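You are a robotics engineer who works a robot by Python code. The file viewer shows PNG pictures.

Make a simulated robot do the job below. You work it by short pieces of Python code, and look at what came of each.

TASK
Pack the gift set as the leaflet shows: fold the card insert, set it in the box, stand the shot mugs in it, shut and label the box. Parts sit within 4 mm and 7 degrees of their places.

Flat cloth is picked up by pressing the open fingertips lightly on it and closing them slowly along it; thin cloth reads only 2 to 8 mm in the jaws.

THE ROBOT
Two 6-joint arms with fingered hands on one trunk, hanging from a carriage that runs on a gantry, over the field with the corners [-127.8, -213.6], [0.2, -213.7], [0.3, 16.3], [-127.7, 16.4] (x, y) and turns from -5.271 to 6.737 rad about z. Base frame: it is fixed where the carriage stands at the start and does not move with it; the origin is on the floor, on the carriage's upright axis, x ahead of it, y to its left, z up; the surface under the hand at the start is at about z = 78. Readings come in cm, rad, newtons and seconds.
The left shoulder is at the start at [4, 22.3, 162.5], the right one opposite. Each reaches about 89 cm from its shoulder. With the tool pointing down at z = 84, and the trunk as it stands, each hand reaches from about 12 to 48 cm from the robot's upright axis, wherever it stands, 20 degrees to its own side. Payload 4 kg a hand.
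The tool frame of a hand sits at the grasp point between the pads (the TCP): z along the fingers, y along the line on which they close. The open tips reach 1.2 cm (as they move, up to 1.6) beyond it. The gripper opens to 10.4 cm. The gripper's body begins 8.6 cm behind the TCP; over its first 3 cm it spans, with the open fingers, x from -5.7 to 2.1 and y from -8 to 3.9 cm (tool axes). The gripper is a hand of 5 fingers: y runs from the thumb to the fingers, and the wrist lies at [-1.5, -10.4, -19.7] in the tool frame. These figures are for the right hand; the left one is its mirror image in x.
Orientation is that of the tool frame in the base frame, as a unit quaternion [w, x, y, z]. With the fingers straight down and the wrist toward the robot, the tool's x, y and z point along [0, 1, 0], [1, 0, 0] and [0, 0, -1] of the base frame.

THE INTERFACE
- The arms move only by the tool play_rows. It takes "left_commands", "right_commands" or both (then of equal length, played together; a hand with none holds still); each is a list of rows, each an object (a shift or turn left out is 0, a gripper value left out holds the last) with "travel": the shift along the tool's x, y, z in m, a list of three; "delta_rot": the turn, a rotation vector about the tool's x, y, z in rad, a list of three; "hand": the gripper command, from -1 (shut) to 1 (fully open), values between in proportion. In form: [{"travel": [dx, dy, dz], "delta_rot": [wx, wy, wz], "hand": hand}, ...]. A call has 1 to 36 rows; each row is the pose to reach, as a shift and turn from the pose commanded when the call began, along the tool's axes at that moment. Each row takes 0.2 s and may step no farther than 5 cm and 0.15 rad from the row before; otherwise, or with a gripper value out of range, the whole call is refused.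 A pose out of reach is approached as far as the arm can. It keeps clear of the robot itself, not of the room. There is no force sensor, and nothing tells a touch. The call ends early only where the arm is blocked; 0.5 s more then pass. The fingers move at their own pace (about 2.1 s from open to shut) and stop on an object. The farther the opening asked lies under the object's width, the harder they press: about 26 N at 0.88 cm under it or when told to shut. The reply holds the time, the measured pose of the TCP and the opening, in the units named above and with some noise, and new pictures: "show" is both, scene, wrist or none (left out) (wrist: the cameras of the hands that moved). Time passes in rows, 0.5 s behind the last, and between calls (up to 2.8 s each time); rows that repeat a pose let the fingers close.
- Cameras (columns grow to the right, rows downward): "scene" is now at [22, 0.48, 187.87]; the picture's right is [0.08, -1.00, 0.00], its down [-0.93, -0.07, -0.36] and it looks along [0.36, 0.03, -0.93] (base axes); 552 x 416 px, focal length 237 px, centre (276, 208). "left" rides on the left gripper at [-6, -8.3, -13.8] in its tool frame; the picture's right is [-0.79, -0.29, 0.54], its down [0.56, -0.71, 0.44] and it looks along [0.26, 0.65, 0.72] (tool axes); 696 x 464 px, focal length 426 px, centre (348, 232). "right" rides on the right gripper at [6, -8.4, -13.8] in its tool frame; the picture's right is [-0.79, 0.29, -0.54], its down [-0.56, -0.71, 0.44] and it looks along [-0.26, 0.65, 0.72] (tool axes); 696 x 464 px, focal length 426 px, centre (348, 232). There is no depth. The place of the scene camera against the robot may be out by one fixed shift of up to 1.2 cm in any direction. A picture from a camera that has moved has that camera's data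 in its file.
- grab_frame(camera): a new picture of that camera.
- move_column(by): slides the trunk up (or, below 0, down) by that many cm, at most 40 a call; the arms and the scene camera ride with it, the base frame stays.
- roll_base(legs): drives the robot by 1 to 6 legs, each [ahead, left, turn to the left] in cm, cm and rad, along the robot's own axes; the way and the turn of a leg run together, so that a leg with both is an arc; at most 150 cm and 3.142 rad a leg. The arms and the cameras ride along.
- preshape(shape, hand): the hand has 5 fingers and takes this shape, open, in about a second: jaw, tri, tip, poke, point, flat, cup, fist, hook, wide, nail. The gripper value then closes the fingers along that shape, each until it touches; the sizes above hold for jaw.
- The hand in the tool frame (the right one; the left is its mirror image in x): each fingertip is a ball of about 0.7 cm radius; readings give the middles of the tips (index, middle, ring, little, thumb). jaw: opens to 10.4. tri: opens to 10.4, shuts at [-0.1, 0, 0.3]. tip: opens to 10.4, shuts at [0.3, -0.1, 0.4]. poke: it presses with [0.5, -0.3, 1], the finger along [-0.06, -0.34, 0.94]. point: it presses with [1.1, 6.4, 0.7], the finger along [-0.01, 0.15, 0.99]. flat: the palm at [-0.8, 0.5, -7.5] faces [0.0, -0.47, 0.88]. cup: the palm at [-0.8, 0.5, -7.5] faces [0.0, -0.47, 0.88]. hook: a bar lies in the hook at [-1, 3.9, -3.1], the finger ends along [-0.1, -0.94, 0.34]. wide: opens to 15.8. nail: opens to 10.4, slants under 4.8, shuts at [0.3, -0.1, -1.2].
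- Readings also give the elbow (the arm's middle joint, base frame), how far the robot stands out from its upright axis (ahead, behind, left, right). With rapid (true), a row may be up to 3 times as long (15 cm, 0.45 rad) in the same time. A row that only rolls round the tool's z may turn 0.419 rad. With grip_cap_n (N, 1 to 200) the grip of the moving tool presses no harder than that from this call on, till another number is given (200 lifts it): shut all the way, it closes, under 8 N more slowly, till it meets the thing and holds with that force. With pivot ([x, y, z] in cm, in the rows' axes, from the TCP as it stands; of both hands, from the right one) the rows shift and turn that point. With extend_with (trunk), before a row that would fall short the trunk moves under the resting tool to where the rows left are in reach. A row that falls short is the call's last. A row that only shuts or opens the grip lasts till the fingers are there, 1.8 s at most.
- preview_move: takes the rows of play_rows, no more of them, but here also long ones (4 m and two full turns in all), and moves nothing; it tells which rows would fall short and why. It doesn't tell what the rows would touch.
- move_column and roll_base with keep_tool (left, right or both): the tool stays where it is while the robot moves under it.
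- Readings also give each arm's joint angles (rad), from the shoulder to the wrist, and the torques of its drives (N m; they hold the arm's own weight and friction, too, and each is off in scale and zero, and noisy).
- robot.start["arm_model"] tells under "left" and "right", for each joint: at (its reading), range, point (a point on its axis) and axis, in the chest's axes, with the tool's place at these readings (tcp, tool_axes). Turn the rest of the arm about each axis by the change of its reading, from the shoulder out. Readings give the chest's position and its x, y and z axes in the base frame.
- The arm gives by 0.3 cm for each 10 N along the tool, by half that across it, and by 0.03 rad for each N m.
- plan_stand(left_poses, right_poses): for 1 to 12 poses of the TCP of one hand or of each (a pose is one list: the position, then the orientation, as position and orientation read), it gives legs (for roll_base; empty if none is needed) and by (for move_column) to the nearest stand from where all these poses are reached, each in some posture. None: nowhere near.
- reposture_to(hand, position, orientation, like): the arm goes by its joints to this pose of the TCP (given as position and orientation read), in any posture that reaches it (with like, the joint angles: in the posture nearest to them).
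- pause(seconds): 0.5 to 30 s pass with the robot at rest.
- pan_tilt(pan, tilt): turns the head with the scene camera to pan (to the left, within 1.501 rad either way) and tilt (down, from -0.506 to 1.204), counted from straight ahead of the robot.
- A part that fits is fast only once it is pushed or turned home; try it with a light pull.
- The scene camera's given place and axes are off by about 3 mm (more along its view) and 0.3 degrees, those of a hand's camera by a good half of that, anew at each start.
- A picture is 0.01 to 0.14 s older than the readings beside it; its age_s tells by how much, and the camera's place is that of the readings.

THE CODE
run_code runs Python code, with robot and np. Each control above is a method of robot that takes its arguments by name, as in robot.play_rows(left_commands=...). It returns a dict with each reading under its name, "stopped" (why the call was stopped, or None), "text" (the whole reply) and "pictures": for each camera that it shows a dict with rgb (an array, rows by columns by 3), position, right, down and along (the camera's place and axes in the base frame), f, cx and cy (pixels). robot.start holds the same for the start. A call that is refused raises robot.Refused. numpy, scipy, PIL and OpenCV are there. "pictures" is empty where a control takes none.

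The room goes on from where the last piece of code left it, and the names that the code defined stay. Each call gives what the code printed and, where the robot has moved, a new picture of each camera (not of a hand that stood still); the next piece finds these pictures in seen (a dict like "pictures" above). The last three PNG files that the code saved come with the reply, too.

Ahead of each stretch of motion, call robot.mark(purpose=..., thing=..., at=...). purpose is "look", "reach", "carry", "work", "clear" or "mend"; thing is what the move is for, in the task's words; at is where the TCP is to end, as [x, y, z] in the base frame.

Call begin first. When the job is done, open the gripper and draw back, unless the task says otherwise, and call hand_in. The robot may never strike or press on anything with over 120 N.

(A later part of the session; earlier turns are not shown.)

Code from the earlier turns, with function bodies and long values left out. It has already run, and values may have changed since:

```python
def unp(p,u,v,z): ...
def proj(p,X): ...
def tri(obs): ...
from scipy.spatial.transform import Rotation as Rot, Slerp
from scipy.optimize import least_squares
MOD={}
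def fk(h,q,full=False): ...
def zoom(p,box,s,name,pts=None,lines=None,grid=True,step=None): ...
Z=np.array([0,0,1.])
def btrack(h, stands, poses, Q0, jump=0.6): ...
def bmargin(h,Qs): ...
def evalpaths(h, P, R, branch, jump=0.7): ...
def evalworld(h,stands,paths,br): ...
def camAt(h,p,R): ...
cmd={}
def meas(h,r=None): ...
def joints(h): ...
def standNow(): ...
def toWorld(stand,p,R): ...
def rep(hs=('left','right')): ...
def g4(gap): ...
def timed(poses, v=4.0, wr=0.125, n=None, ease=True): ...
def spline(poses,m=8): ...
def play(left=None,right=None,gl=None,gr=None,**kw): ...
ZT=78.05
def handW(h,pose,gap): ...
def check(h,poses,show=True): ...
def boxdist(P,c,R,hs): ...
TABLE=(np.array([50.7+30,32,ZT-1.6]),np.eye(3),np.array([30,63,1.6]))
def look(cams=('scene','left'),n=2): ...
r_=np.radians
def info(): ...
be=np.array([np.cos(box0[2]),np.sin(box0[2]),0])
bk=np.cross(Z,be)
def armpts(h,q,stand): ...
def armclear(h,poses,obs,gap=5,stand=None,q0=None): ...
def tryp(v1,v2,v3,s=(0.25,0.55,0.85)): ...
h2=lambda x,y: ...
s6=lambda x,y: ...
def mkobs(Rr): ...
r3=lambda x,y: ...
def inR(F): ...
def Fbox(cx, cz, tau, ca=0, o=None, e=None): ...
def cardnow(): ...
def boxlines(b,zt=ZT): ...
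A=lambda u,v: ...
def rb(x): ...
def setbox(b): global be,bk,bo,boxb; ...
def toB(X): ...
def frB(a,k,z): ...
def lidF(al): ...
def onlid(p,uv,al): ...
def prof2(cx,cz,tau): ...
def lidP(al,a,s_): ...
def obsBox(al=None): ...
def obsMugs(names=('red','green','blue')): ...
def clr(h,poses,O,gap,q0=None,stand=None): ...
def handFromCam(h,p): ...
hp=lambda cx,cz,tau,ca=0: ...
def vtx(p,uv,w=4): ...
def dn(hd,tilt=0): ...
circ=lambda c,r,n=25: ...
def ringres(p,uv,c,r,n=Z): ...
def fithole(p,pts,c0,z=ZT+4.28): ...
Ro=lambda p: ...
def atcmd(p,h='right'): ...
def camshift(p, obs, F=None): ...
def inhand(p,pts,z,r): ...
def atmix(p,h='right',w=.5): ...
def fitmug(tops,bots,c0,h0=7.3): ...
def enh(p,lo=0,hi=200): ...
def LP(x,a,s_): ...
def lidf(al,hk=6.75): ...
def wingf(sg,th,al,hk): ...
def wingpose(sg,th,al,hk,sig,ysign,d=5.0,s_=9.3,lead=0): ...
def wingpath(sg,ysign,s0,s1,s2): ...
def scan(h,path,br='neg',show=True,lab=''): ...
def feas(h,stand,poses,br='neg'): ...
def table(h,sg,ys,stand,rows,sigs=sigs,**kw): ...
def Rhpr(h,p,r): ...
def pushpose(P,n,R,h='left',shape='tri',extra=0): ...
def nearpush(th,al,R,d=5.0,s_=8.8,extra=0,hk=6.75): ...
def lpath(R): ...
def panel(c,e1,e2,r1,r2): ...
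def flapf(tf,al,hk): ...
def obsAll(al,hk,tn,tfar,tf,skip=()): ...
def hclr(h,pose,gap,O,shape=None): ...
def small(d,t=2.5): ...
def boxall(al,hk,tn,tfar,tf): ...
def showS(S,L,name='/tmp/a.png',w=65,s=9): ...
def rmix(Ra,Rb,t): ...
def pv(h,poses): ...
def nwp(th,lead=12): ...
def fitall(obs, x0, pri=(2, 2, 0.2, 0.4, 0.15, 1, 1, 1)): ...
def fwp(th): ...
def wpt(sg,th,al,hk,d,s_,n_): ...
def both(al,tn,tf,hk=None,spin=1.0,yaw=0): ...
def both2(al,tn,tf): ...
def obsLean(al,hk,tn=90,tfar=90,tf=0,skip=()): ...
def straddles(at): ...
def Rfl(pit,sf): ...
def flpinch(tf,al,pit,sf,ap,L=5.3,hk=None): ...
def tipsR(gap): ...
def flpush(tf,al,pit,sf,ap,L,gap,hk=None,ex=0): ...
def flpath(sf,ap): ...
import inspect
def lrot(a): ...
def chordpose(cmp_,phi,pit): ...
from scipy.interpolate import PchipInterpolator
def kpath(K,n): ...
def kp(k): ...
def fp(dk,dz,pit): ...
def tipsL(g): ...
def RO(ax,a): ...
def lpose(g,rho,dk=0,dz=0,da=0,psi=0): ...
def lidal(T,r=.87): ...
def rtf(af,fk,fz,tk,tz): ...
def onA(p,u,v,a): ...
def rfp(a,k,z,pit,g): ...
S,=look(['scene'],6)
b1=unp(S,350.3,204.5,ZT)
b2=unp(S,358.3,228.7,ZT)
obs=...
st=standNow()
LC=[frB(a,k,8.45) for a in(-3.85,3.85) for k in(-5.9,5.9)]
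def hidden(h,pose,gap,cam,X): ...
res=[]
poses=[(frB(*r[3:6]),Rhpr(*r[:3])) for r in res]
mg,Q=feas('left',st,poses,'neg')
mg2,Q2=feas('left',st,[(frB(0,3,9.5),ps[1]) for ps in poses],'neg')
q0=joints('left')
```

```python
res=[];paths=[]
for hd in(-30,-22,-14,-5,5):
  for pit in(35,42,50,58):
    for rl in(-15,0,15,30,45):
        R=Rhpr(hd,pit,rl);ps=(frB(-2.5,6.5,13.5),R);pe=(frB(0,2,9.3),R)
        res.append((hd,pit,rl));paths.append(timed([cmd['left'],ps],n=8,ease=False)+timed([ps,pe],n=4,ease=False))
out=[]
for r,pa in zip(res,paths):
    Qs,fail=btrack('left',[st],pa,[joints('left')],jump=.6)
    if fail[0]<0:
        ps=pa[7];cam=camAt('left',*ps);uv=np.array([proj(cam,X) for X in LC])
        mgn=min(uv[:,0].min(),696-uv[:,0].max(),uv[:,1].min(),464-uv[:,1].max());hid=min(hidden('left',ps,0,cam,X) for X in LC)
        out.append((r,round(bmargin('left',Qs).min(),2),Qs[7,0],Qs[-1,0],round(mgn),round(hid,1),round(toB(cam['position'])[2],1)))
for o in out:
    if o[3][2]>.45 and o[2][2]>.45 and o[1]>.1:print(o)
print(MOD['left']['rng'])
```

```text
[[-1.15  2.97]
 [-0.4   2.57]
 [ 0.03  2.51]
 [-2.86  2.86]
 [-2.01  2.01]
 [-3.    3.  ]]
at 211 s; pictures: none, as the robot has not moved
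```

```python
for o in out:print(o)
def scanL(stx,tgt,hov):
    o_=[]
    ps=[(frB(*tgt),Rhpr(*r)) for r in res];ph=[(frB(*hov),Rhpr(*r)) for r in res]
    mg,Q=evalworld('left',[stx]*len(res),[[a,b] for a,b in zip(ps,ph)],'neg')
    for r,m,q in zip(res,mg,Q):
        if m>.08:o_.append((r,round(m,2),q[0],q[1]))
    o_.sort(key=lambda t:-min(t[2][2],t[3][2]))
    return o_
for stx in[st,st+[0,0,0,-6],st+[0,0,-.12,0],st+[0,0,-.12,-6]]:
    o_=scanL(stx,(-1.5,2,9.3),(-5,6,12));print(stx,len(o_))
    for t in o_[:5]:print('  ',t)
    print('  right',[ (pit,feas('right',stx,[(frB(0,-5.2,10.5),Rhpr(75.7,pit,0)),(frB(0,-5.2,16),Rhpr(75.7,pit,0))],'neg')[1][:,2]) for pit in(22,26,30)])
```

```text
((-30, 58, -15), np.float64(0.03), array([ 0.84, -0.34,  0.79,  0.65, -0.74, -0.81]), array([ 1.02, -0.37,  0.32,  0.93, -0.48, -1.11]), -40, np.float64(1.0), np.float64(21.7))
((-22, 42, -15), np.float64(0.06), array([ 0.68, -0.32,  0.94,  1.  , -0.54, -1.06]), array([ 0.79, -0.34,  0.6 ,  1.41, -0.42, -1.51]), -106, np.float64(1.8), np.float64(17.9))
((-22, 50, 0), np.float64(0.07), array([ 0.79, -0.3 ,  0.83,  0.92, -0.72, -1.18]), array([ 0.99, -0.32,  0.33,  1.33, -0.53, -1.63]), -41, np.float64(1.3), np.float64(18.7))
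((-22, 58, 0), np.float64(0.03), array([ 0.84, -0.33,  0.79,  0.68, -0.76, -1.  ]), array([ 1.03, -0.37,  0.31,  0.98, -0.51, -1.31]), -25, np.float64(1.1), np.float64(20.8))
((-14, 35, -15), np.float64(0.06), array([ 0.61, -0.33,  0.98,  1.24, -0.38, -1.29]), array([ 0.81, -0.29,  0.41,  2.23, -0.44, -2.27]), -160, np.float64(2.4), np.float64(16.1))
((-14, 42, 0), np.float64(0.06), array([ 0.67, -0.32,  0.95,  1.02, -0.55, -1.28]), array([ 0.77, -0.34,  0.63,  1.41, -0.44, -1.7 ]), -97, np.float64(2.2), np.float64(16.5))
((-14, 50, 15), np.float64(0.06), array([ 0.79, -0.31,  0.85,  0.89, -0.75, -1.33]), array([ 0.92, -0.34,  0.46,  1.16, -0.56, -1.65]), -12, np.float64(1.5), np.float64(17.9))
((-14, 58, 15), np.float64(0.03), array([ 0.85, -0.34,  0.79,  0.69, -0.79, -1.15]), array([ 1.02, -0.37,  0.34,  0.94, -0.54, -1.43]), 2, np.float64(1.2), np.float64(20.1))
((-5, 35, 0), np.float64(0.05), array([ 0.59, -0.35,  1.  ,  1.25, -0.38, -1.52]), array([ 0.77, -0.3 ,  0.49,  2.17, -0.42, -2.43]), -155, np.float64(2.7), np.float64(14.6))
((-5, 35, 15), np.float64(0.09), array([ 0.65, -0.3 ,  0.95,  1.29, -0.54, -1.73]), array([ 0.87, -0.28,  0.36,  2.  , -0.54, -2.47]), -75, np.float64(2.9), np.float64(13.6))
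((-5, 42, 15), np.float64(0.03), array([ 0.66, -0.35,  0.98,  0.94, -0.56, -1.41]), array([ 0.74, -0.37,  0.7 ,  1.26, -0.43, -1.77]), -68, np.float64(2.5), np.float64(15.6))
((-5, 42, 30), np.float64(0.07), array([ 0.73, -0.3 ,  0.9 ,  1.02, -0.72, -1.65]), array([ 0.85, -0.33,  0.54,  1.3 , -0.58, -2.  ]), 19, np.float64(2.3), np.float64(15.1))
((-5, 50, 30), np.float64(0.03), array([ 0.78, -0.33,  0.88,  0.79, -0.77, -1.43]), array([ 0.88, -0.37,  0.56,  0.97, -0.58, -1.66]), 25, np.float64(1.7), np.float64(17.5))
((-5, 58, 30), np.float64(0.01), array([ 0.86, -0.35,  0.79,  0.63, -0.82, -1.26]), array([ 1.01, -0.39,  0.37,  0.83, -0.56, -1.48]), 35, np.float64(1.1), np.float64(19.8))
((5, 35, 15), np.float64(0.02), array([ 0.57, -0.38,  1.04,  1.12, -0.35, -1.64]), array([ 0.69, -0.35,  0.66,  1.93, -0.33, -2.44]), -121, np.float64(3.0), np.float64(13.6))
((5, 35, 30), np.float64(0.04), array([ 0.62, -0.35,  1.01,  1.08, -0.52, -1.77]), array([ 0.71, -0.36,  0.7 ,  1.5 , -0.42, -2.23]), -21, np.float64(3.3), np.float64(13.1))
((5, 35, 45), np.float64(0.05), array([ 0.68, -0.33,  0.97,  1.01, -0.67, -1.9 ]), array([ 0.77, -0.36,  0.66,  1.28, -0.54, -2.22]), 37, np.float64(3.0), np.float64(13.1))
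((5, 42, 45), np.float64(0.01), array([ 0.71, -0.35,  0.96,  0.81, -0.72, -1.67]), array([ 0.78, -0.39,  0.68,  0.98, -0.55, -1.9 ]), 56, np.float64(2.4), np.float64(15.2))
Traceback (most recent call last):
  File "code199", line 10, in <module>
    for stx in[st,st+[0,0,0,-6],st+[0,0,-.12,0],st+[0,0,-.12,-6]]:
                  ~~^~~~~~~~~~~
TypeError: can only concatenate tuple (not "list") to tuple
at 211 s; pictures: none, as the robot has not moved
```

```python
st=np.array(standNow())
for d in[(0,0),(0,-6),(0,-10),(-.12,0),(-.12,-6),(-.12,-10),(-.2,-10)]:
    stx=st+[0,0,*d]
    o_=scanL(stx,(-1.5,2,9.3),(-5,6,12));print(stx,len(o_))
    for t in o_[:3]:print('  ',t)
    print('  right',[ (pit,np.round(feas('right',stx,[(frB(0,-5.2,10.5),Rhpr(75.7,pit,0)),(frB(0,-5.2,16),Rhpr(75.7,pit,0))],'neg')[0],2)) for pit in(22,26,30)],
      'disp',feas('right',stx,[(np.array([55.6,-15,85.6]),Rhpr(0,3,0)),(np.array([50,-15,90]),Rhpr(0,20,0)),(np.array([53,-15,94]),Rhpr(0,10,0))],'pos')[0])
```

```text
[ -0.16  16.28   0.47 127.12] 8
   ((-5, 35, 30), np.float64(0.1), array([ 0.74, -0.3 ,  0.68,  1.47, -0.63, -2.16]), array([ 0.61, -0.26,  1.01,  1.23, -0.73, -1.86]))
   ((-14, 42, 15), np.float64(0.09), array([ 0.77, -0.31,  0.68,  1.31, -0.63, -1.79]), array([ 0.65, -0.27,  0.99,  1.11, -0.75, -1.53]))
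   ((-14, 35, 0), np.float64(0.11), array([ 0.71, -0.29,  0.66,  1.73, -0.53, -1.99]), array([ 0.57, -0.27,  1.03,  1.35, -0.58, -1.55]))
  right [(22, array([0.56, 0.72])), (26, array([0.69, 0.72])), (30, array([0.69, 0.71]))] disp [0.74 0.28 0.37]
[ -0.16  16.28   0.47 121.12] 14
   ((-22, 35, 0), np.float64(0.08), array([ 0.68, -0.32,  0.92,  1.31, -0.66, -1.53]), array([ 0.61, -0.26,  1.14,  1.19, -0.76, -1.32]))
   ((-30, 35, -15), np.float64(0.09), array([ 0.69, -0.31,  0.9 ,  1.3 , -0.65, -1.31]), array([ 0.63, -0.26,  1.12,  1.18, -0.74, -1.1 ]))
   ((-14, 35, 30), np.float64(0.1), array([ 0.75, -0.3 ,  0.85,  1.26, -0.83, -1.89]), array([ 0.69, -0.24,  1.08,  1.19, -0.93, -1.71]))
  right [(22, array([0.72, 0.74])), (26, array([0.72, 0.74])), (30, array([0.71, 0.73]))] disp [0.59 0.08 0.17]
[ -0.16  16.28   0.47 117.12] 11
   ((-22, 35, 15), np.float64(0.09), array([ 0.74, -0.31,  0.96,  1.23, -0.84, -1.59]), array([ 0.7 , -0.24,  1.15,  1.19, -0.94, -1.44]))
   ((-30, 35, 0), np.float64(0.11), array([ 0.76, -0.29,  0.92,  1.29, -0.82, -1.43]), array([ 0.71, -0.22,  1.12,  1.23, -0.91, -1.26]))
   ((-14, 35, 45), np.float64(0.09), array([ 0.82, -0.31,  0.91,  1.11, -1.  , -1.91]), array([ 0.77, -0.24,  1.1 ,  1.1 , -1.12, -1.78]))
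  right [(22, array([0.74, 0.76])), (26, array([0.73, 0.75])), (30, array([0.73, 0.74]))] disp [ 0.49 -1.   -1.  ]
[ -0.16  16.28   0.35 127.12] 52
   ((5, 35, 30), np.float64(0.1), array([ 0.51, -0.31,  1.08,  1.16, -0.43, -1.84]), array([ 0.44, -0.25,  1.29,  0.99, -0.53, -1.61]))
   ((-5, 42, 15), np.float64(0.09), array([ 0.54, -0.31,  1.07,  0.97, -0.47, -1.44]), array([ 0.48, -0.24,  1.27,  0.87, -0.59, -1.27]))
   ((5, 42, 45), np.float64(0.08), array([ 0.58, -0.32,  1.06,  0.79, -0.64, -1.67]), array([ 0.52, -0.25,  1.26,  0.77, -0.77, -1.55]))
  right [(22, array([-1.  ,  0.57])), (26, array([-1.  ,  0.57])), (30, array([0.56, 0.56]))] disp [0.74 0.43 0.54]
[ -0.16  16.28   0.35 121.12] 49
   ((-14, 35, 0), np.float64(0.1), array([ 0.51, -0.3 ,  1.22,  1.07, -0.51, -1.29]), array([ 0.46, -0.23,  1.39,  0.98, -0.6 , -1.1 ]))
   ((-5, 42, 30), np.float64(0.09), array([ 0.58, -0.31,  1.21,  0.79, -0.74, -1.42]), array([ 0.54, -0.23,  1.38,  0.8 , -0.85, -1.31]))
   ((-5, 35, 30), np.float64(0.12), array([ 0.55, -0.28,  1.21,  1.02, -0.68, -1.63]), array([ 0.51, -0.2 ,  1.38,  0.99, -0.78, -1.49]))
  right [(22, array([0.57, 0.58])), (26, array([0.57, 0.57])), (30, array([0.56, 0.56]))] disp [0.74 0.28 0.35]
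[ -0.16  16.28   0.35 117.12] 45
   ((-5, 35, 30), np.float64(0.09), array([ 0.55, -0.32,  1.31,  0.88, -0.73, -1.49]), array([ 0.53, -0.23,  1.46,  0.88, -0.83, -1.37]))
   ((-14, 42, 15), np.float64(0.09), array([ 0.59, -0.31,  1.29,  0.79, -0.78, -1.18]), array([ 0.57, -0.22,  1.44,  0.81, -0.88, -1.08]))
   ((-14, 35, 15), np.float64(0.12), array([ 0.56, -0.28,  1.28,  1.02, -0.71, -1.37]), array([ 0.53, -0.19,  1.43,  1.  , -0.8 , -1.24]))
  right [(22, array([0.58, 0.58])), (26, array([0.57, 0.58])), (30, array([0.56, 0.56]))] disp [0.67 0.14 0.22]
[ -0.16  16.28   0.27 117.12] 63
   ((5, 35, 45), np.float64(0.1), array([ 0.5 , -0.3 ,  1.43,  0.65, -0.75, -1.48]), array([ 0.48, -0.2 ,  1.58,  0.68, -0.85, -1.38]))
   ((-5, 35, 15), np.float64(0.1), array([ 0.46, -0.3 ,  1.43,  0.76, -0.55, -1.18]), array([ 0.43, -0.21,  1.58,  0.75, -0.65, -1.05]))
   ((5, 42, 45), np.float64(0.08), array([ 0.55, -0.32,  1.41,  0.51, -0.84, -1.32]), array([ 0.53, -0.22,  1.56,  0.57, -0.96, -1.25]))
  right [(22, array([0.49, 0.48])), (26, array([0.48, 0.47])), (30, array([0.47, 0.46]))] disp [0.74 0.18 0.25]
at 211 s; pictures: none, as the robot has not moved
```

```python
DISP=(np.array([63.3,-15.1,81.85]),np.eye(3),np.array([5.9,5.9,3.8]));LAB0=(np.array([60.9,-15.1,85.6]),np.eye(3),np.array([6,3.9,.15]))
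BOXO=(frB(0,0,4.25),np.column_stack([be,bk,Z]),np.array([12.35,6.95,4.25]))
Pr0,Rr0=cmd['right'];Pl1,Rl1=cmd['left']
Wr=[cmd['right'],(Pr0-1.0*bk+1.2*Z,Rr0),(Pr0-3*bk+4*Z,Rfl(-36,0)),(Pr0-6*bk+7.5*Z,Rfl(-33,0))]
Wl=[cmd['left'],(Pl1+1.3*bk+.2*Z-.2*be,Rl1),(Pl1+3.3*bk+1.8*Z-1*be,Rl1),(Pl1+5*bk+4*Z-2*be,Rl1)]
p=timed(spline(Wr),n=7);pl=timed(spline(Wl),n=7);G=[7.4,7.4,7,6.1,5.1,4.1,3.3]
print(armclear('right',p,[BOXO],7.4),armclear('left',pl,[BOXO],9.5));check('right',p);check('left',pl)
PP=(np.array([49.5,-15.1,90.]),Rhpr(0,20,0));mg,Q=feas('right',st,[PP],'pos');qPP=Q[0];print(mg,qPP)
Qs,_=btrack('right',[st],p,[joints('right')]);qa=Qs[-1,0]
def jclear(qa,qb,obs,extra=None,n=13):
    for t in np.linspace(0,1,n):
        q=qa+(qb-qa)*t;ps=toWorld(st,*fk('right',q));P,r=armpts('right',q,st);P2,r2=handW('right',ps,3.3);P=np.vstack([P,P2]);r=np.r_[r,r2]
        z=ps[1][:,2];print('%.2f'%t,ps[0],'hd %.0f pit %.0f'%(np.degrees(np.arctan2(z[1],z[0])),np.degrees(np.arcsin(-z[2]))),'roll %.0f'%np.degrees(np.arcsin(ps[1][2,0])),[round(float((boxdist(P,*o)-r).min()),1) for o in obs], '' if extra is None else extra(ps))
jclear(qa,qPP,[BOXO,TABLE,DISP,LAB0])
cam=camAt('right',*PP);print([np.round(proj(cam,np.array(X))) for X in([55,-11.2,85.6],[55,-19,85.6],[66.8,-11,85.6],[66.8,-19,85.6])],[round(hidden('right',PP,3.3,cam,np.array(X)),1) for X in([55,-11.2,85.6],[55,-19,85.6],[66.8,-11,85.6],[66.8,-19,85.6])])
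```

```text
[-0.37  0.94  1.98  2.96  4.02  4.94  5.39] [0.47 1.51 2.69 3.79 4.85 5.64 5.98]
right rows 7 fail -1 margin 0.58 maxstep 0.06 qend [ 0.13  0.36  1.66  1.84 -0.82 -1.35]
left rows 7 fail -1 margin 0.21 maxstep 0.03 qend [ 0.69 -0.12  1.03  1.26 -1.07 -1.87]
[0.26] [-0.89  0.7   2.04  1.36  1.11 -0.79]
0.00 [58.32 26.58 91.03] hd 76 pit 33 roll 0 [4.8, 10.0, 11.0, 12.5] 
0.08 [59.34 23.45 88.14] hd 69 pit 36 roll 2 [5.2, 7.2, 9.0, 10.0] 
0.17 [60.02 19.9  85.62] hd 61 pit 38 roll 4 [7.4, 4.8, 7.8, 8.2] 
0.25 [60.34 16.06 83.58] hd 53 pit 40 roll 4 [10.9, 2.8, 7.6, 7.2] 
0.33 [60.31 12.02 82.09] hd 45 pit 42 roll 3 [14.9, 1.3, 8.3, 7.2] 
0.42 [59.93  7.91 81.19] hd 36 pit 42 roll 2 [19.0, 0.4, 6.8, 7.6] 
0.50 [59.22  3.85 80.91] hd 28 pit 41 roll 1 [23.2, 0.1, 5.2, 5.6] 
0.58 [58.21 -0.06 81.23] hd 21 pit 39 roll -0 [27.3, 0.4, 2.8, 3.9] 
0.67 [56.93 -3.73 82.11] hd 15 pit 37 roll -1 [31.3, 1.2, 0.8, 1.5] 
0.75 [55.39 -7.09 83.5 ] hd 10 pit 33 roll -2 [35.1, 2.5, 0.8, 0.6] 
0.83 [ 53.63 -10.11  85.33] hd 5 pit 29 roll -2 [38.6, 4.3, 2.0, 0.8] 
0.92 [ 51.66 -12.78  87.53] hd 2 pit 25 roll -1 [41.9, 6.4, 5.1, 3.3] 
1.00 [ 49.5 -15.1  90. ] hd -0 pit 20 roll -0 [44.9, 9.0, 8.0, 5.5] 
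[array([176., 362.]), array([316., 437.]), array([166., 342.]), array([262., 395.])] [np.float64(4.0), np.float64(0.6), np.float64(4.4), np.float64(1.2)]
at 211 s; pictures: none, as the robot has not moved
```

```python
def solveq(pos,q4,q5,q0,roll=0):
    def f(x):
        P,R=toWorld(st,*fk('right',np.array([x[0],x[1],x[2],q4,q5,x[3]])));return np.r_[P-pos,20*(R[2,0]-np.sin(r_(roll)))]
    s=least_squares(f,np.array(q0)[[0,1,2,5]]);x=s.x;return np.array([x[0],x[1],x[2],q4,q5,x[3]])
def hpr(R):
    z=R[:,2];return np.round([np.degrees(np.arctan2(z[1],z[0])),np.degrees(np.arcsin(-z[2])),np.degrees(np.arcsin(R[2,0]))])
def arc(Pw,qa,qb,m=60):
    # position by spline through Pw, wrist joints linear between qa and qb
    Pw=np.array(Pw,float);s=np.r_[0,np.cumsum(np.linalg.norm(np.diff(Pw,axis=0),axis=1))];f=PchipInterpolator(s/s[-1],Pw);out=[];q=qa
    ra,rb=[hpr(toWorld(st,*fk('right',x))[1])[2] for x in(qa,qb)]
    for t in np.linspace(0,1,m):
        q=solveq(f(t),qa[3]+(qb[3]-qa[3])*t,qa[4]+(qb[4]-qa[4])*t,q,0);out.append(q)
    return np.array(out)
PP=(np.array([49.5,-15.1,90.5]),Rhpr(0,19,0));mg,Q=feas('right',st,[PP],'pos');qPP=Q[0];print(mg,qPP)
Wr=[cmd['right'],(Pr0-1.0*bk+1.2*Z,Rr0),(Pr0-3*bk+3.8*Z,Rfl(-37,0))]
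Qs,_=btrack('right',[st],Wr,[joints('right')]);qa=Qs[-1,0];print(Qs[0,0],joints('right'),qa)
QA=arc([Wr[-1][0],[58,21,92.5],[55,5,95],[51,-8,93.5],PP[0]],qa,qPP)
PA=[toWorld(st,*fk('right',q)) for q in QA]
for q,ps in list(zip(QA,PA))[::6]+[(QA[-1],PA[-1])]:
    P,r=armpts('right',q,st);P2,r2=handW('right',ps,3.3);P=np.vstack([P,P2]);r=np.r_[r,r2]
    print(q,ps[0],hpr(ps[1]),[round(float((boxdist(P,*o)-r).min()),1) for o in[BOXO,TABLE,DISP,LAB0]])
Pf,Rf=toWorld(st,*fk('right',joints('right')));print('fk err',Pf-meas('right')[0],Rot.from_matrix(Rf@meas('right')[1].T).as_rotvec())
```

```text
[0.26] [-0.89  0.71  2.04  1.35  1.13 -0.79]
[ 0.27  0.17  1.35  1.65 -0.89 -1.48] [ 0.27  0.18  1.36  1.66 -0.89 -1.47] [ 0.19  0.25  1.53  1.68 -0.87 -1.36]
[ 0.19  0.25  1.53  1.68 -0.87 -1.36] [59.06 29.48 87.33] [76. 37. -0.] [1.4, 6.4, 12.9, 14.6]
[ 0.04  0.33  1.77  1.65 -0.67 -1.22] [58.61 25.46 90.36] [67. 35.  0.] [5.6, 9.4, 11.7, 12.7]
[-0.09  0.43  1.94  1.62 -0.46 -1.11] [58.03 21.21 92.44] [60. 34.  0.] [9.9, 11.5, 11.6, 11.8]
[-0.23  0.56  2.06  1.58 -0.26 -1.  ] [57.32 16.64 93.57] [54. 34.  0.] [14.1, 12.6, 12.2, 11.5]
[-0.38  0.77  2.14  1.55 -0.06 -0.84] [56.45 11.83 94.46] [52. 36.  0.] [18.6, 13.5, 13.3, 11.9]
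[-0.59  1.25  2.18  1.51  0.15 -0.52] [55.45  6.99 94.95] [58. 48.  0.] [22.8, 14.3, 15.1, 14.2]
[-0.71  1.27  2.15  1.48  0.35 -0.5 ] [55.41  4.07 93.38] [52. 44.  0.] [25.0, 12.7, 12.1, 12.5]
[-0.75  0.94  2.16  1.45  0.55 -0.72] [54.11  0.47 92.05] [34. 33. -0.] [28.7, 11.1, 9.3, 9.6]
[-0.79  0.74  2.17  1.41  0.75 -0.88] [52.14 -4.09 91.49] [17. 26. -1.] [33.7, 10.4, 7.8, 7.7]
[-0.86  0.72  2.12  1.38  0.96 -0.84] [50.7  -9.81 90.93] [ 8. 23. -0.] [39.6, 9.8, 7.2, 5.1]
[-0.98  0.85  2.03  1.35  1.13 -0.66] [ 49.5 -15.1  90.5] [ 9. 22.  0.] [44.9, 9.5, 8.2, 5.8]
fk err [-0.08  0.13  0.05] [ 0. -0.  0.]
at 211 s; pictures: none, as the robot has not moved
```

```python
def bump(qa,qb,ztab,h='right',m=80,w=(1,1,1,.6,2,.3)):
    T=np.linspace(0,1,21);w=np.array(w)
    def Qof(x,T):return qa+np.outer(T,qb-qa)+np.outer(np.sin(np.pi*T),x[:6])+np.outer(np.sin(2*np.pi*T),x[6:])
    zf=PchipInterpolator(*ztab)
    def f(x):
        ps=[toWorld(st,*fk(h,q)) for q in Qof(x,T)]
        return np.r_[[(a[0][2]-zf(t))*.3 for a,t in zip(ps,T)],[a[1][2,0]*5 for a in ps],x[:6]*w*3,x[6:]*w*8]
    x=least_squares(f,np.zeros(12)).x;return Qof(x,np.linspace(0,1,m))
QA=bump(qa,qPP,([0,.15,.5,.85,1],[87.33,90.5,93.5,92,90.5]))
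PA=[toWorld(st,*fk('right',q)) for q in QA]
def showq(QA,PA,step=8,obs=None):
    for q,ps in list(zip(QA,PA))[::step]+[(QA[-1],PA[-1])]:
        P,r=armpts('right',q,st);P2,r2=handW('right',ps,3.3);P=np.vstack([P,P2]);r=np.r_[r,r2]
        print(q,ps[0],hpr(ps[1]),[round(float((boxdist(P,*o)-r).min()),1) for o in(obs or[BOXO,TABLE,DISP,LAB0])])
showq(QA,PA)
```

```text
[ 0.19  0.25  1.53  1.68 -0.87 -1.36] [59.06 29.48 87.33] [76. 37. -0.] [1.4, 6.4, 12.9, 14.6]
[ 0.14  0.29  1.63  1.68 -0.67 -1.31] [61.89 26.73 89.27] [65. 35. -0.] [3.3, 8.3, 11.8, 13.3]
[ 0.07  0.34  1.72  1.66 -0.46 -1.24] [64.03 23.3  91.12] [55. 33. -0.] [6.3, 9.9, 10.9, 12.1]
[-0.    0.39  1.81  1.62 -0.26 -1.17] [65.36 19.11 92.44] [46. 30.  0.] [10.1, 10.3, 10.0, 10.7]
[-0.1   0.45  1.88  1.56 -0.05 -1.09] [65.74 14.32 93.2 ] [37. 28.  0.] [14.3, 10.3, 9.4, 9.5]
[-0.21  0.51  1.93  1.49  0.15 -1.01] [65.07  9.29 93.5 ] [30. 26. -0.] [18.9, 10.3, 9.4, 8.7]
[-0.33  0.56  1.98  1.42  0.36 -0.94] [63.37  4.31 93.42] [23. 23. -0.] [23.8, 10.4, 9.4, 9.0]
[-0.47  0.61  2.01  1.37  0.56 -0.87] [60.75 -0.53 92.92] [17. 21. -0.] [28.8, 11.3, 8.2, 8.3]
[-0.61  0.65  2.03  1.35  0.76 -0.83] [57.39 -5.41 92.04] [11. 20.  0.] [34.0, 10.7, 4.7, 5.6]
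[-0.76  0.68  2.04  1.34  0.95 -0.8 ] [ 53.41 -10.5   91.05] [ 6. 19.  0.] [39.8, 9.7, 4.7, 2.9]
[-0.89  0.71  2.04  1.35  1.13 -0.79] [ 49.5 -15.1  90.5] [ 0. 19. -0.] [44.9, 9.5, 8.1, 5.7]
at 211 s; pictures: none, as the robot has not moved
```

```python
QA=bump(qa,qPP,([0,.15,.5,.85,1],[87.33,90.8,94,93,90.5]))
PA=[toWorld(st,*fk('right',q)) for q in QA]
full=spline([Wr[0],Wr[1],Wr[2]],m=4)[:-1]+PA
def q5of(ps,QA,PA):
    d=[np.linalg.norm(a[0]-ps[0]) for a in PA];i=int(np.argmin(d));i=min(max(i,1),len(PA)-2);u=PA[i+1][0]-PA[i-1][0];t=(ps[0]-PA[i][0])@u/(u@u)*2;return QA[i,4]+t*(QA[i+1,4]-QA[i,4])
first=[(Pr0-.35*bk+.45*Z,Rr0),(Pr0-1.2*bk+1.45*Z,Rr0)]
best=None
for v in np.arange(3.9,4.9,.05):
  for n in(None,):
    rest=timed([first[-1]]+spline([Wr[1],Wr[2]],m=2)[1:-1]+PA,v=v,wr=.135*v/4.8)
    rows=first+rest;q5=np.array([q5of(a,QA,PA) for a in rows]);pts=np.r_[q5,(q5[1:]+q5[:-1])/2];sc=np.abs(pts).min()
    stp=max(np.linalg.norm(a[0]-b[0]) for a,b in zip(rows[1:],rows[:-1]));rt=max(Rot.from_matrix(a[1]@b[1].T).magnitude() for a,b in zip(rows[1:],rows[:-1]))
    if stp<4.9 and rt<.147 and(best is None or sc>best[0]):best=(sc,v,rows,q5,stp,rt)
print(best[0],best[1],len(best[2]),best[3],best[4:]);p=best[2]
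pv('right',p)
test=p+timed([PP,(np.array([55.6,-15.1,85.6]),Rhpr(0,-3,0))],v=4.5,wr=.14,ease=False)
pv('right',test)
print(armclear('right',p[:5],[BOXO],7.4))
```

```text
0.01949713247958461 3.9999999999999996 20 [-0.99 -0.95 -0.91 -0.82 -0.7  -0.58 -0.46 -0.33 -0.2  -0.06  0.09  0.24  0.39  0.53  0.66  0.79  0.9   1.01  1.09  1.13] (np.float64(3.798590924450596), 0.10683639979845985)
preview right 20 every row is in reach
preview right 23 every row is in reach
[-0.44  0.75  1.72  2.93  3.84]
at 211 s; pictures: scene
```

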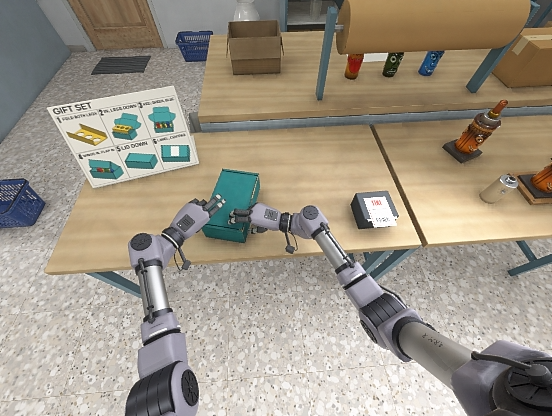

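```python
p=[(Pr0-.3*bk+.4*Z,Rr0),(Pr0-1.0*bk+1.25*Z,Rr0),(Pr0-1.9*bk+2.4*Z,Rfl(-38,0)),(Pr0-2.7*bk+3.4*Z,Rfl(-37.3,0)),Wr[2]]
pl=timed(spline(Wl),n=6)
G=[7.4,7.4,7.4,7,6.3,5.5]
if check('right',p) and check('left',pl):
    robot.mark(purpose='clear',thing='box lid',at=[float(x) for x in p[-1][0]])
    ok=play(left=pl,right=p,gr=[g4(g) for g in G])
rep()
S,Ll,Rr=look(['scene','left','right'],3)
zoom(S,(195,150,270,250),11,'/tmp/a.png')
zoom(Ll,(300,100,696,464),3,'/tmp/b.png')
zoom(Rr,(100,200,620,464),2.4,'/tmp/c.png')
```

```text
right rows 5 fail -1 margin 0.58 maxstep 0.05 qend [ 0.19  0.25  1.53  1.68 -0.87 -1.36]
left rows 6 fail -1 margin 0.21 maxstep 0.04 qend [ 0.69 -0.12  1.03  1.26 -1.07 -1.87]
t 212.9 stand [ -0.19  16.32   0.47 127.12]
left [63.21 46.75 92.5 ] z [ 0.78 -0.18 -0.6 ] y [ 0.3  -0.73  0.61] gap 9.67 q [ 0.69 -0.12  1.03  1.26 -1.07 -1.86] err [-0.06  0.11  0.19] [0.002, -0.002, 0.001]
right [59.05 29.26 87.44] z [ 0.2   0.77 -0.61] y [0.14 0.59 0.79] gap 5.32 q [ 0.19  0.25  1.54  1.67 -0.87 -1.35] err [-0.01 -0.22  0.11] [-0.007, -0.002, 0.005]
at 213 s; pictures: scene, right, left, a.png, b.png, c.png
```

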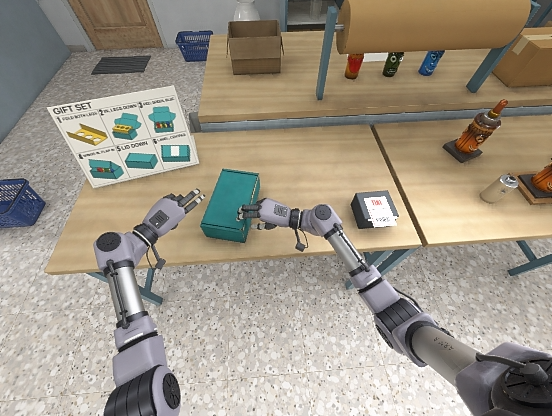

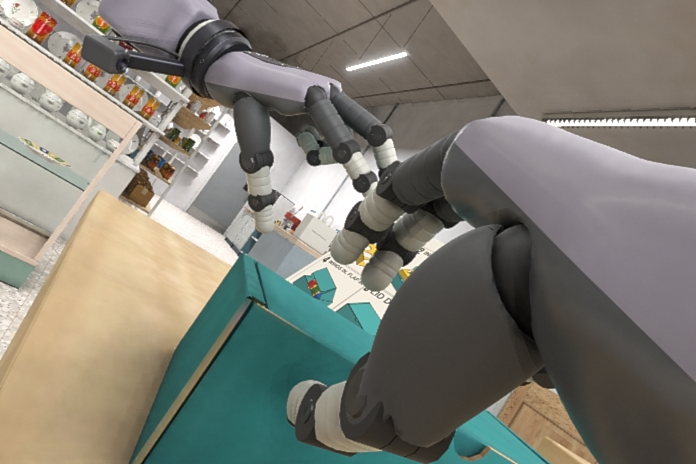

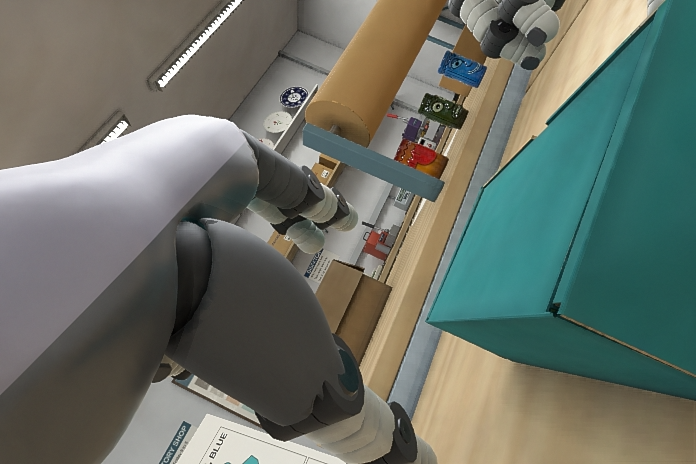

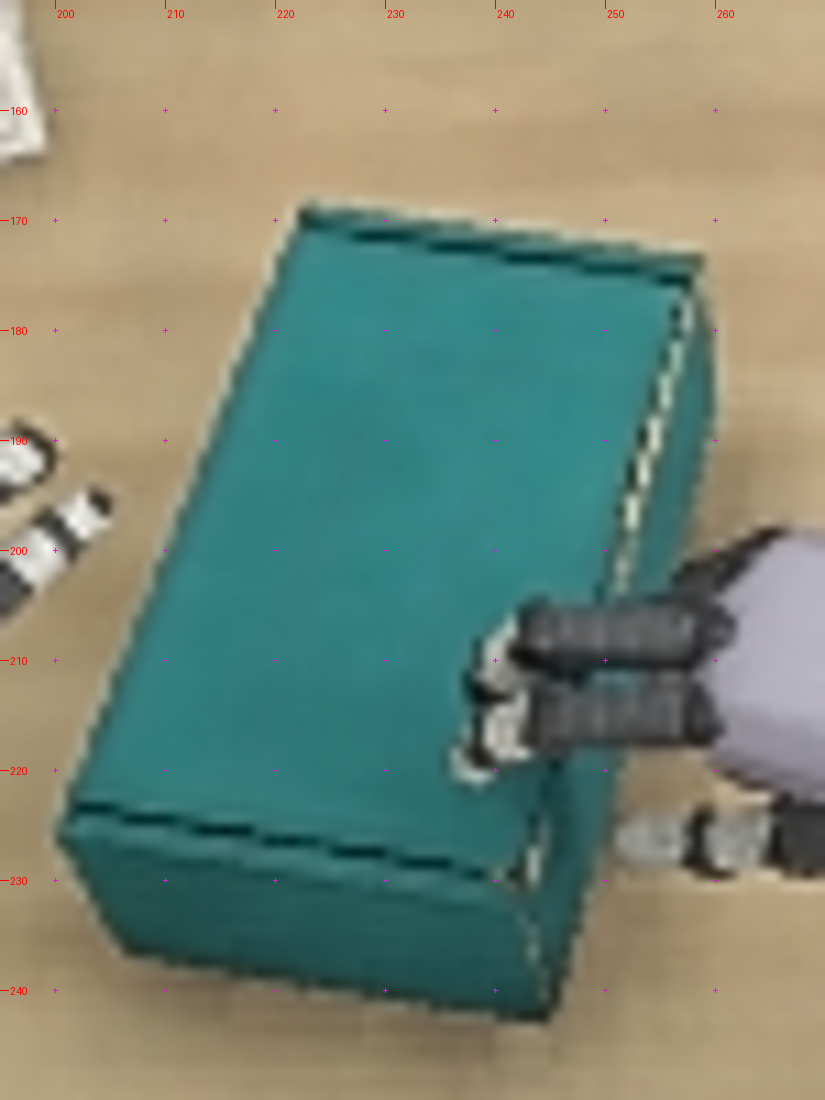

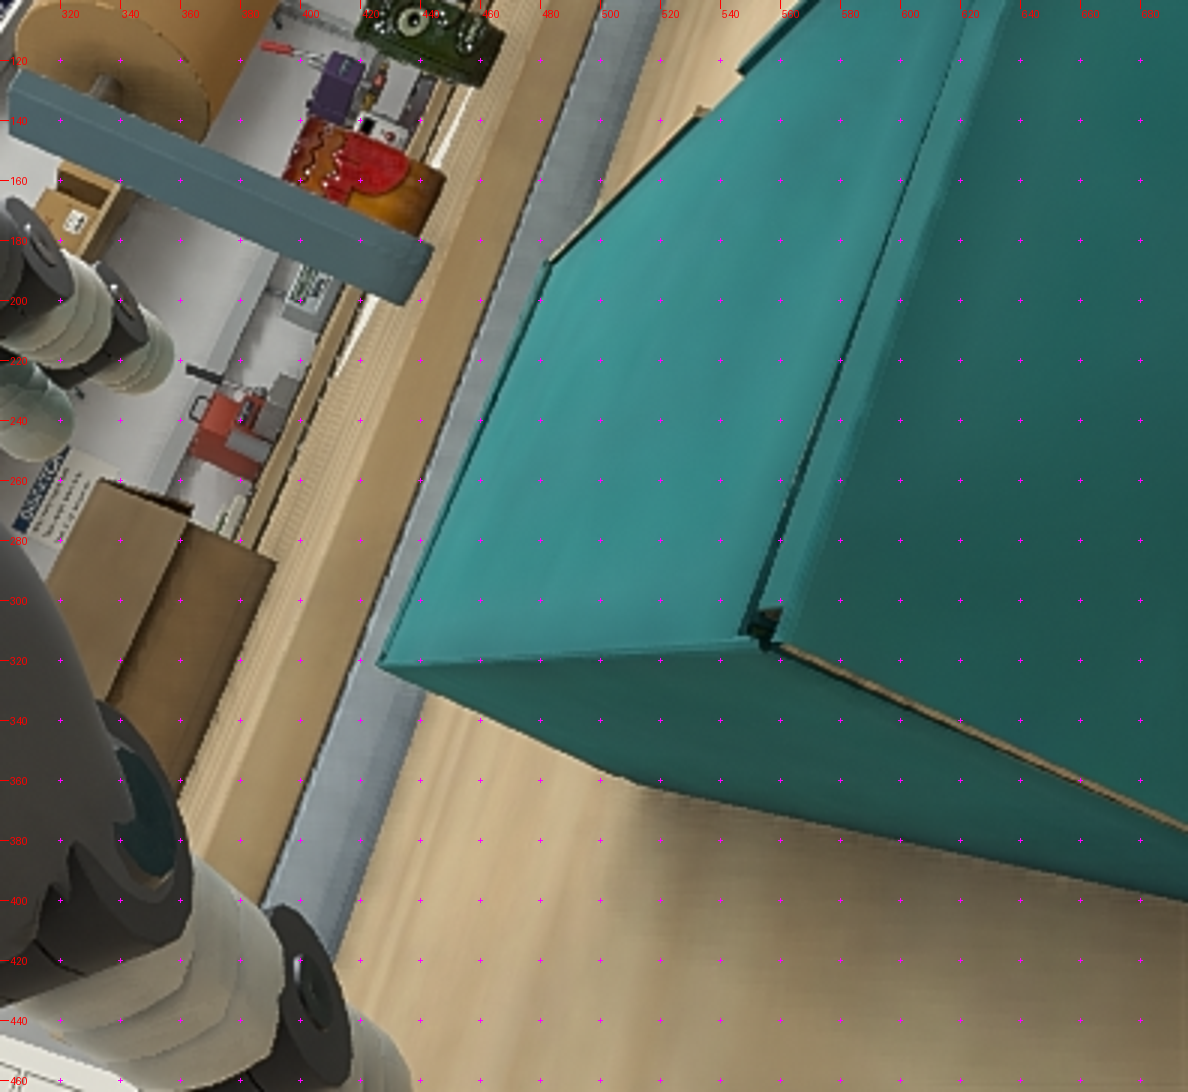

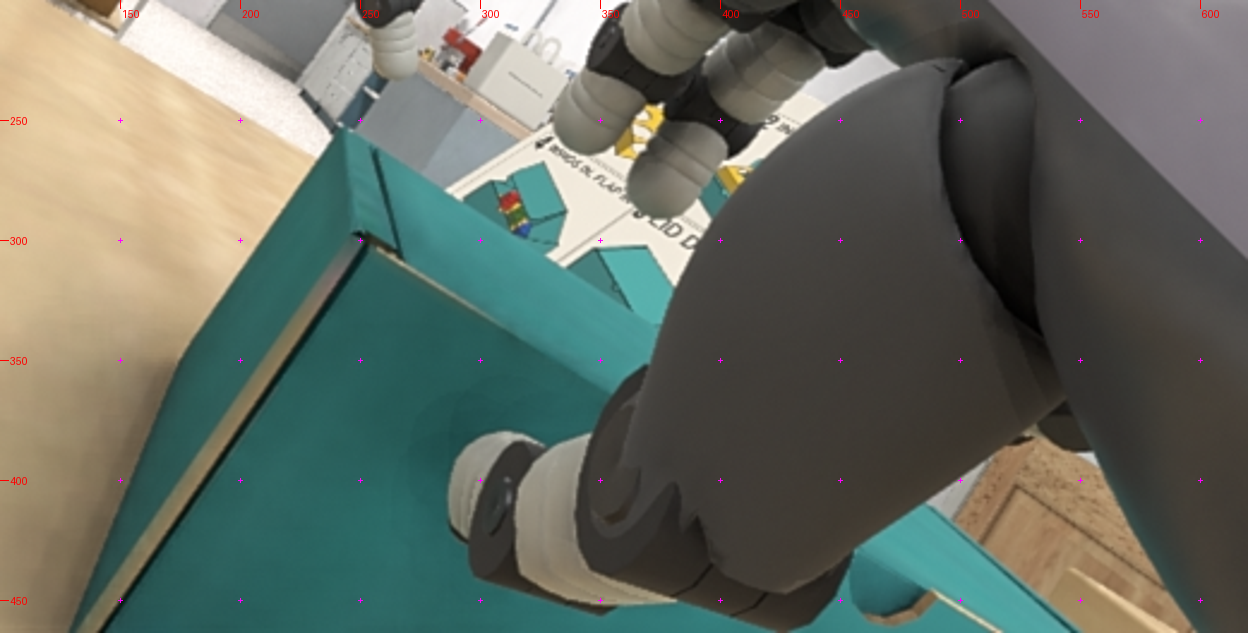

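```python
Sshut,Lshut,Rshut=S,Ll,Rr
best=None
for v in np.arange(3.9,4.95,.02):
    rows=timed([cmd['right']]+PA[1:],v=v,wr=.138*v/4.8);q5=np.array([q5of(a,QA,PA) for a in rows]);pts=np.r_[q5,(q5[1:]+q5[:-1])/2];sc=np.abs(pts).min()
    stp=max(np.linalg.norm(a[0]-b[0]) for a,b in zip(rows[1:],rows[:-1]));rt=max(Rot.from_matrix(a[1]@b[1].T).magnitude() for a,b in zip(rows[1:],rows[:-1]))
    if stp<4.9 and rt<.147 and(best is None or sc>best[0]):best=(sc,v,rows,q5,stp,rt)
print(best[0],best[1],len(best[2]),best[3],best[4:]);p=best[2]
G=list(np.interp(np.arange(len(p)),[0,3],[5.0,3.3]))
if pv('right',p):
    robot.mark(purpose='reach',thing='label',at=[float(x) for x in p[-1][0]])
    ok=play(right=p,gr=[g4(g) for g in G])
rep()
S,Ll,Rr=look(['scene','left','right'],3)
zoom(S,(340,180,410,240),15,'/tmp/a.png')
zoom(Rr,(100,280,420,464),4,'/tmp/c.png')
```

```text
0.023906065883021695 4.74 14 [-0.82 -0.69 -0.54 -0.37 -0.2  -0.02  0.16  0.35  0.53  0.69  0.84  0.98  1.08  1.13] (np.float64(4.743410693455546), 0.1363768131817591)
preview right 14 every row is in reach
t 216.2 stand [ -0.17  16.15   0.47 126.97]
left [63.17 46.76 92.31] z [ 0.78 -0.18 -0.6 ] y [ 0.3  -0.73  0.61] gap 9.67 q [ 0.69 -0.12  1.04  1.26 -1.07 -1.86] err [-0.1   0.12  0.  ] [0.002, -0.002, 0.001]
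right [ 49.65 -15.29  90.85] z [ 0.95 -0.   -0.32] y [0.32 0.   0.95] gap 3.21 q [-0.9   0.73  2.05  1.36  1.14 -0.79] err [ 0.15 -0.19  0.35] [-0.001, -0.007, -0.001]
at 216 s; pictures: scene, right, a.png, c.png
```

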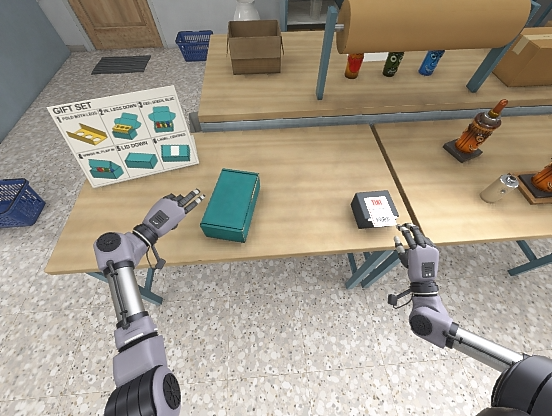

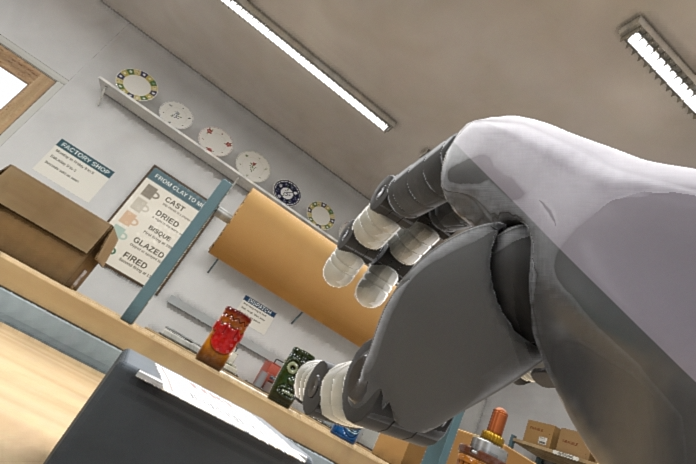

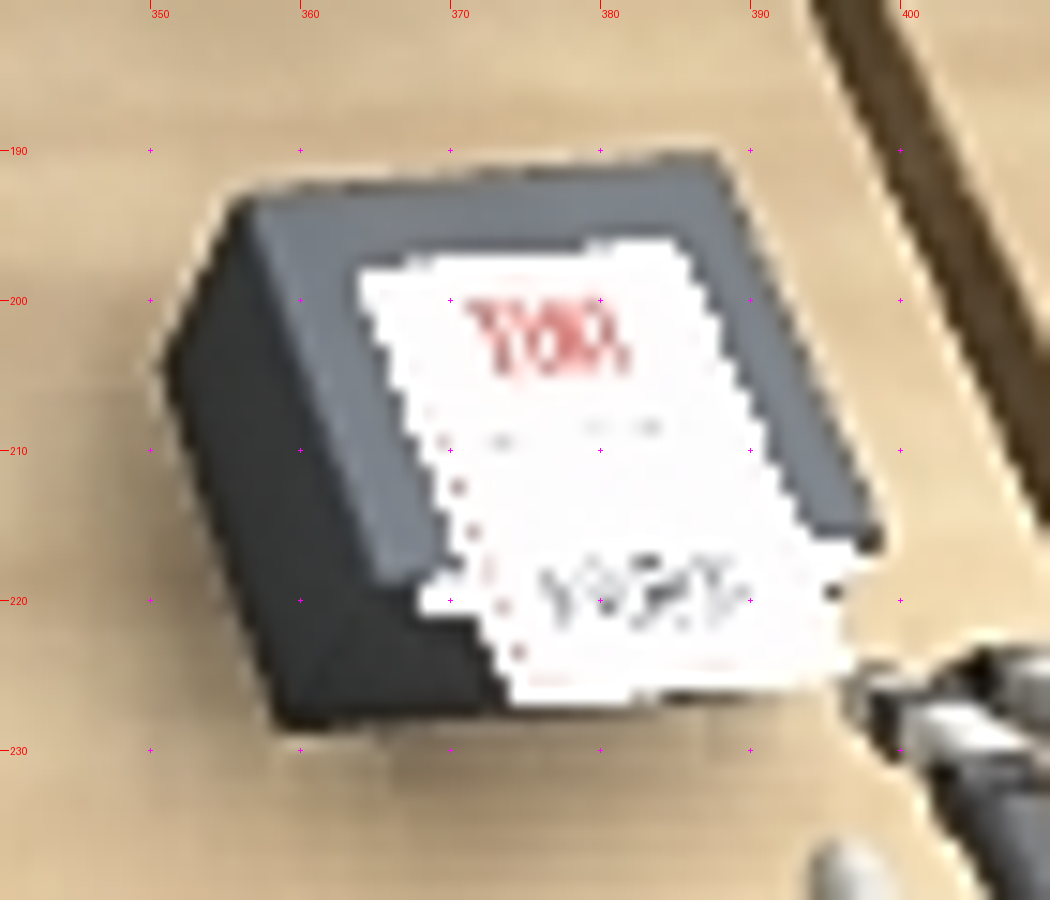

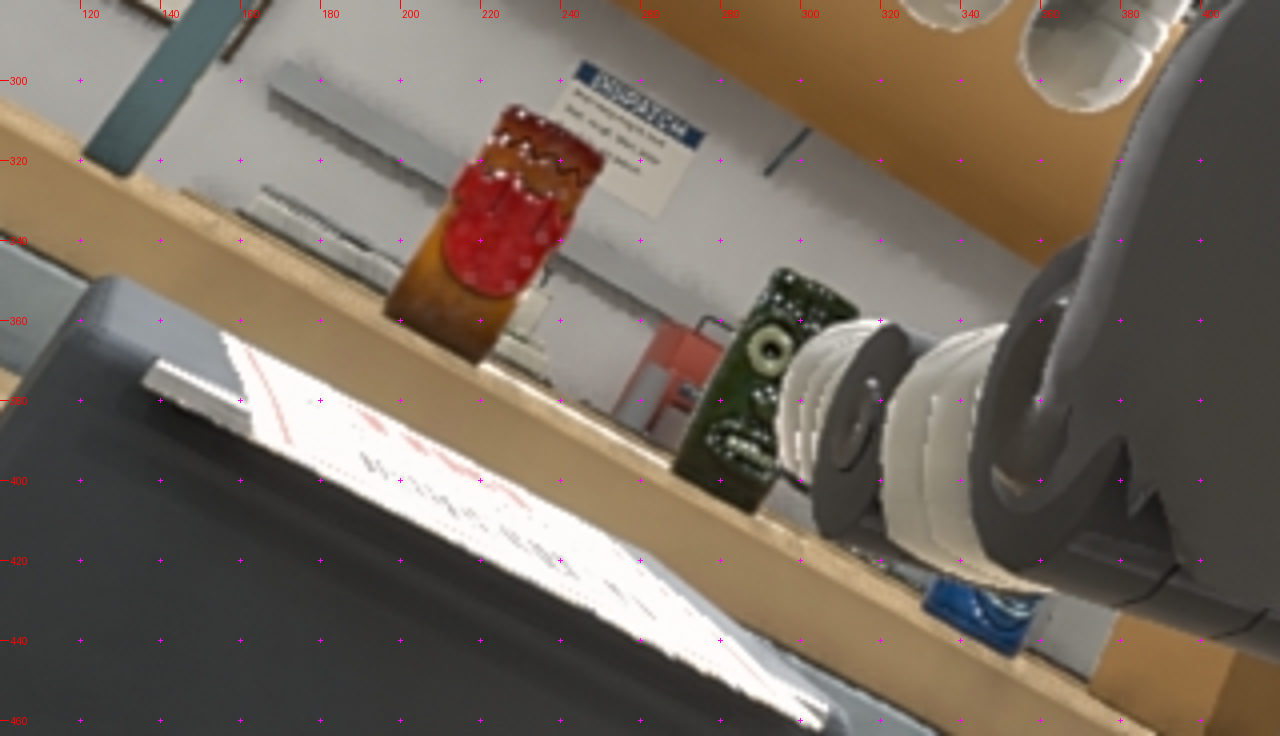

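```python
zoom(Rr,(125,345,205,410),12,'/tmp/a.png')
zoom(Rr,(235,400,325,464),12,'/tmp/b.png')
Rq=Ro(Rr)
for nm,a,b in(('far-left',(363.3,197.7),(155,363)),('near-left',(374,227),(167,391.5)),('near-right',(396.7,225.5),(305,462)),('far-right',(385,195.8),(255,416)),('bar-left',(368,221.2),(136,376))):
    print(nm,tri([(S,*a),(Rq,*b)]) if True else '')
```

```text
far-left (array([ 66.64, -10.97,  85.6 ]), [array([-0.1,  0. ]), array([0.6, 0.1])])
near-left (array([ 55.09, -11.39,  85.46]), [array([ 0.1, -0. ]), array([-1. ,  0.1])])
near-right (array([ 55.03, -18.82,  85.51]), [array([-0.1,  0. ]), array([0.4, 0.1])])
far-right (array([ 66.9 , -18.96,  85.55]), [array([ 0.2, -0. ]), array([-0.9, -0. ])])
bar-left (array([ 57.45, -10.08,  85.25]), [array([-0.1,  0. ]), array([0.9, 0.1])])
at 216 s; pictures: a.png, b.png
```

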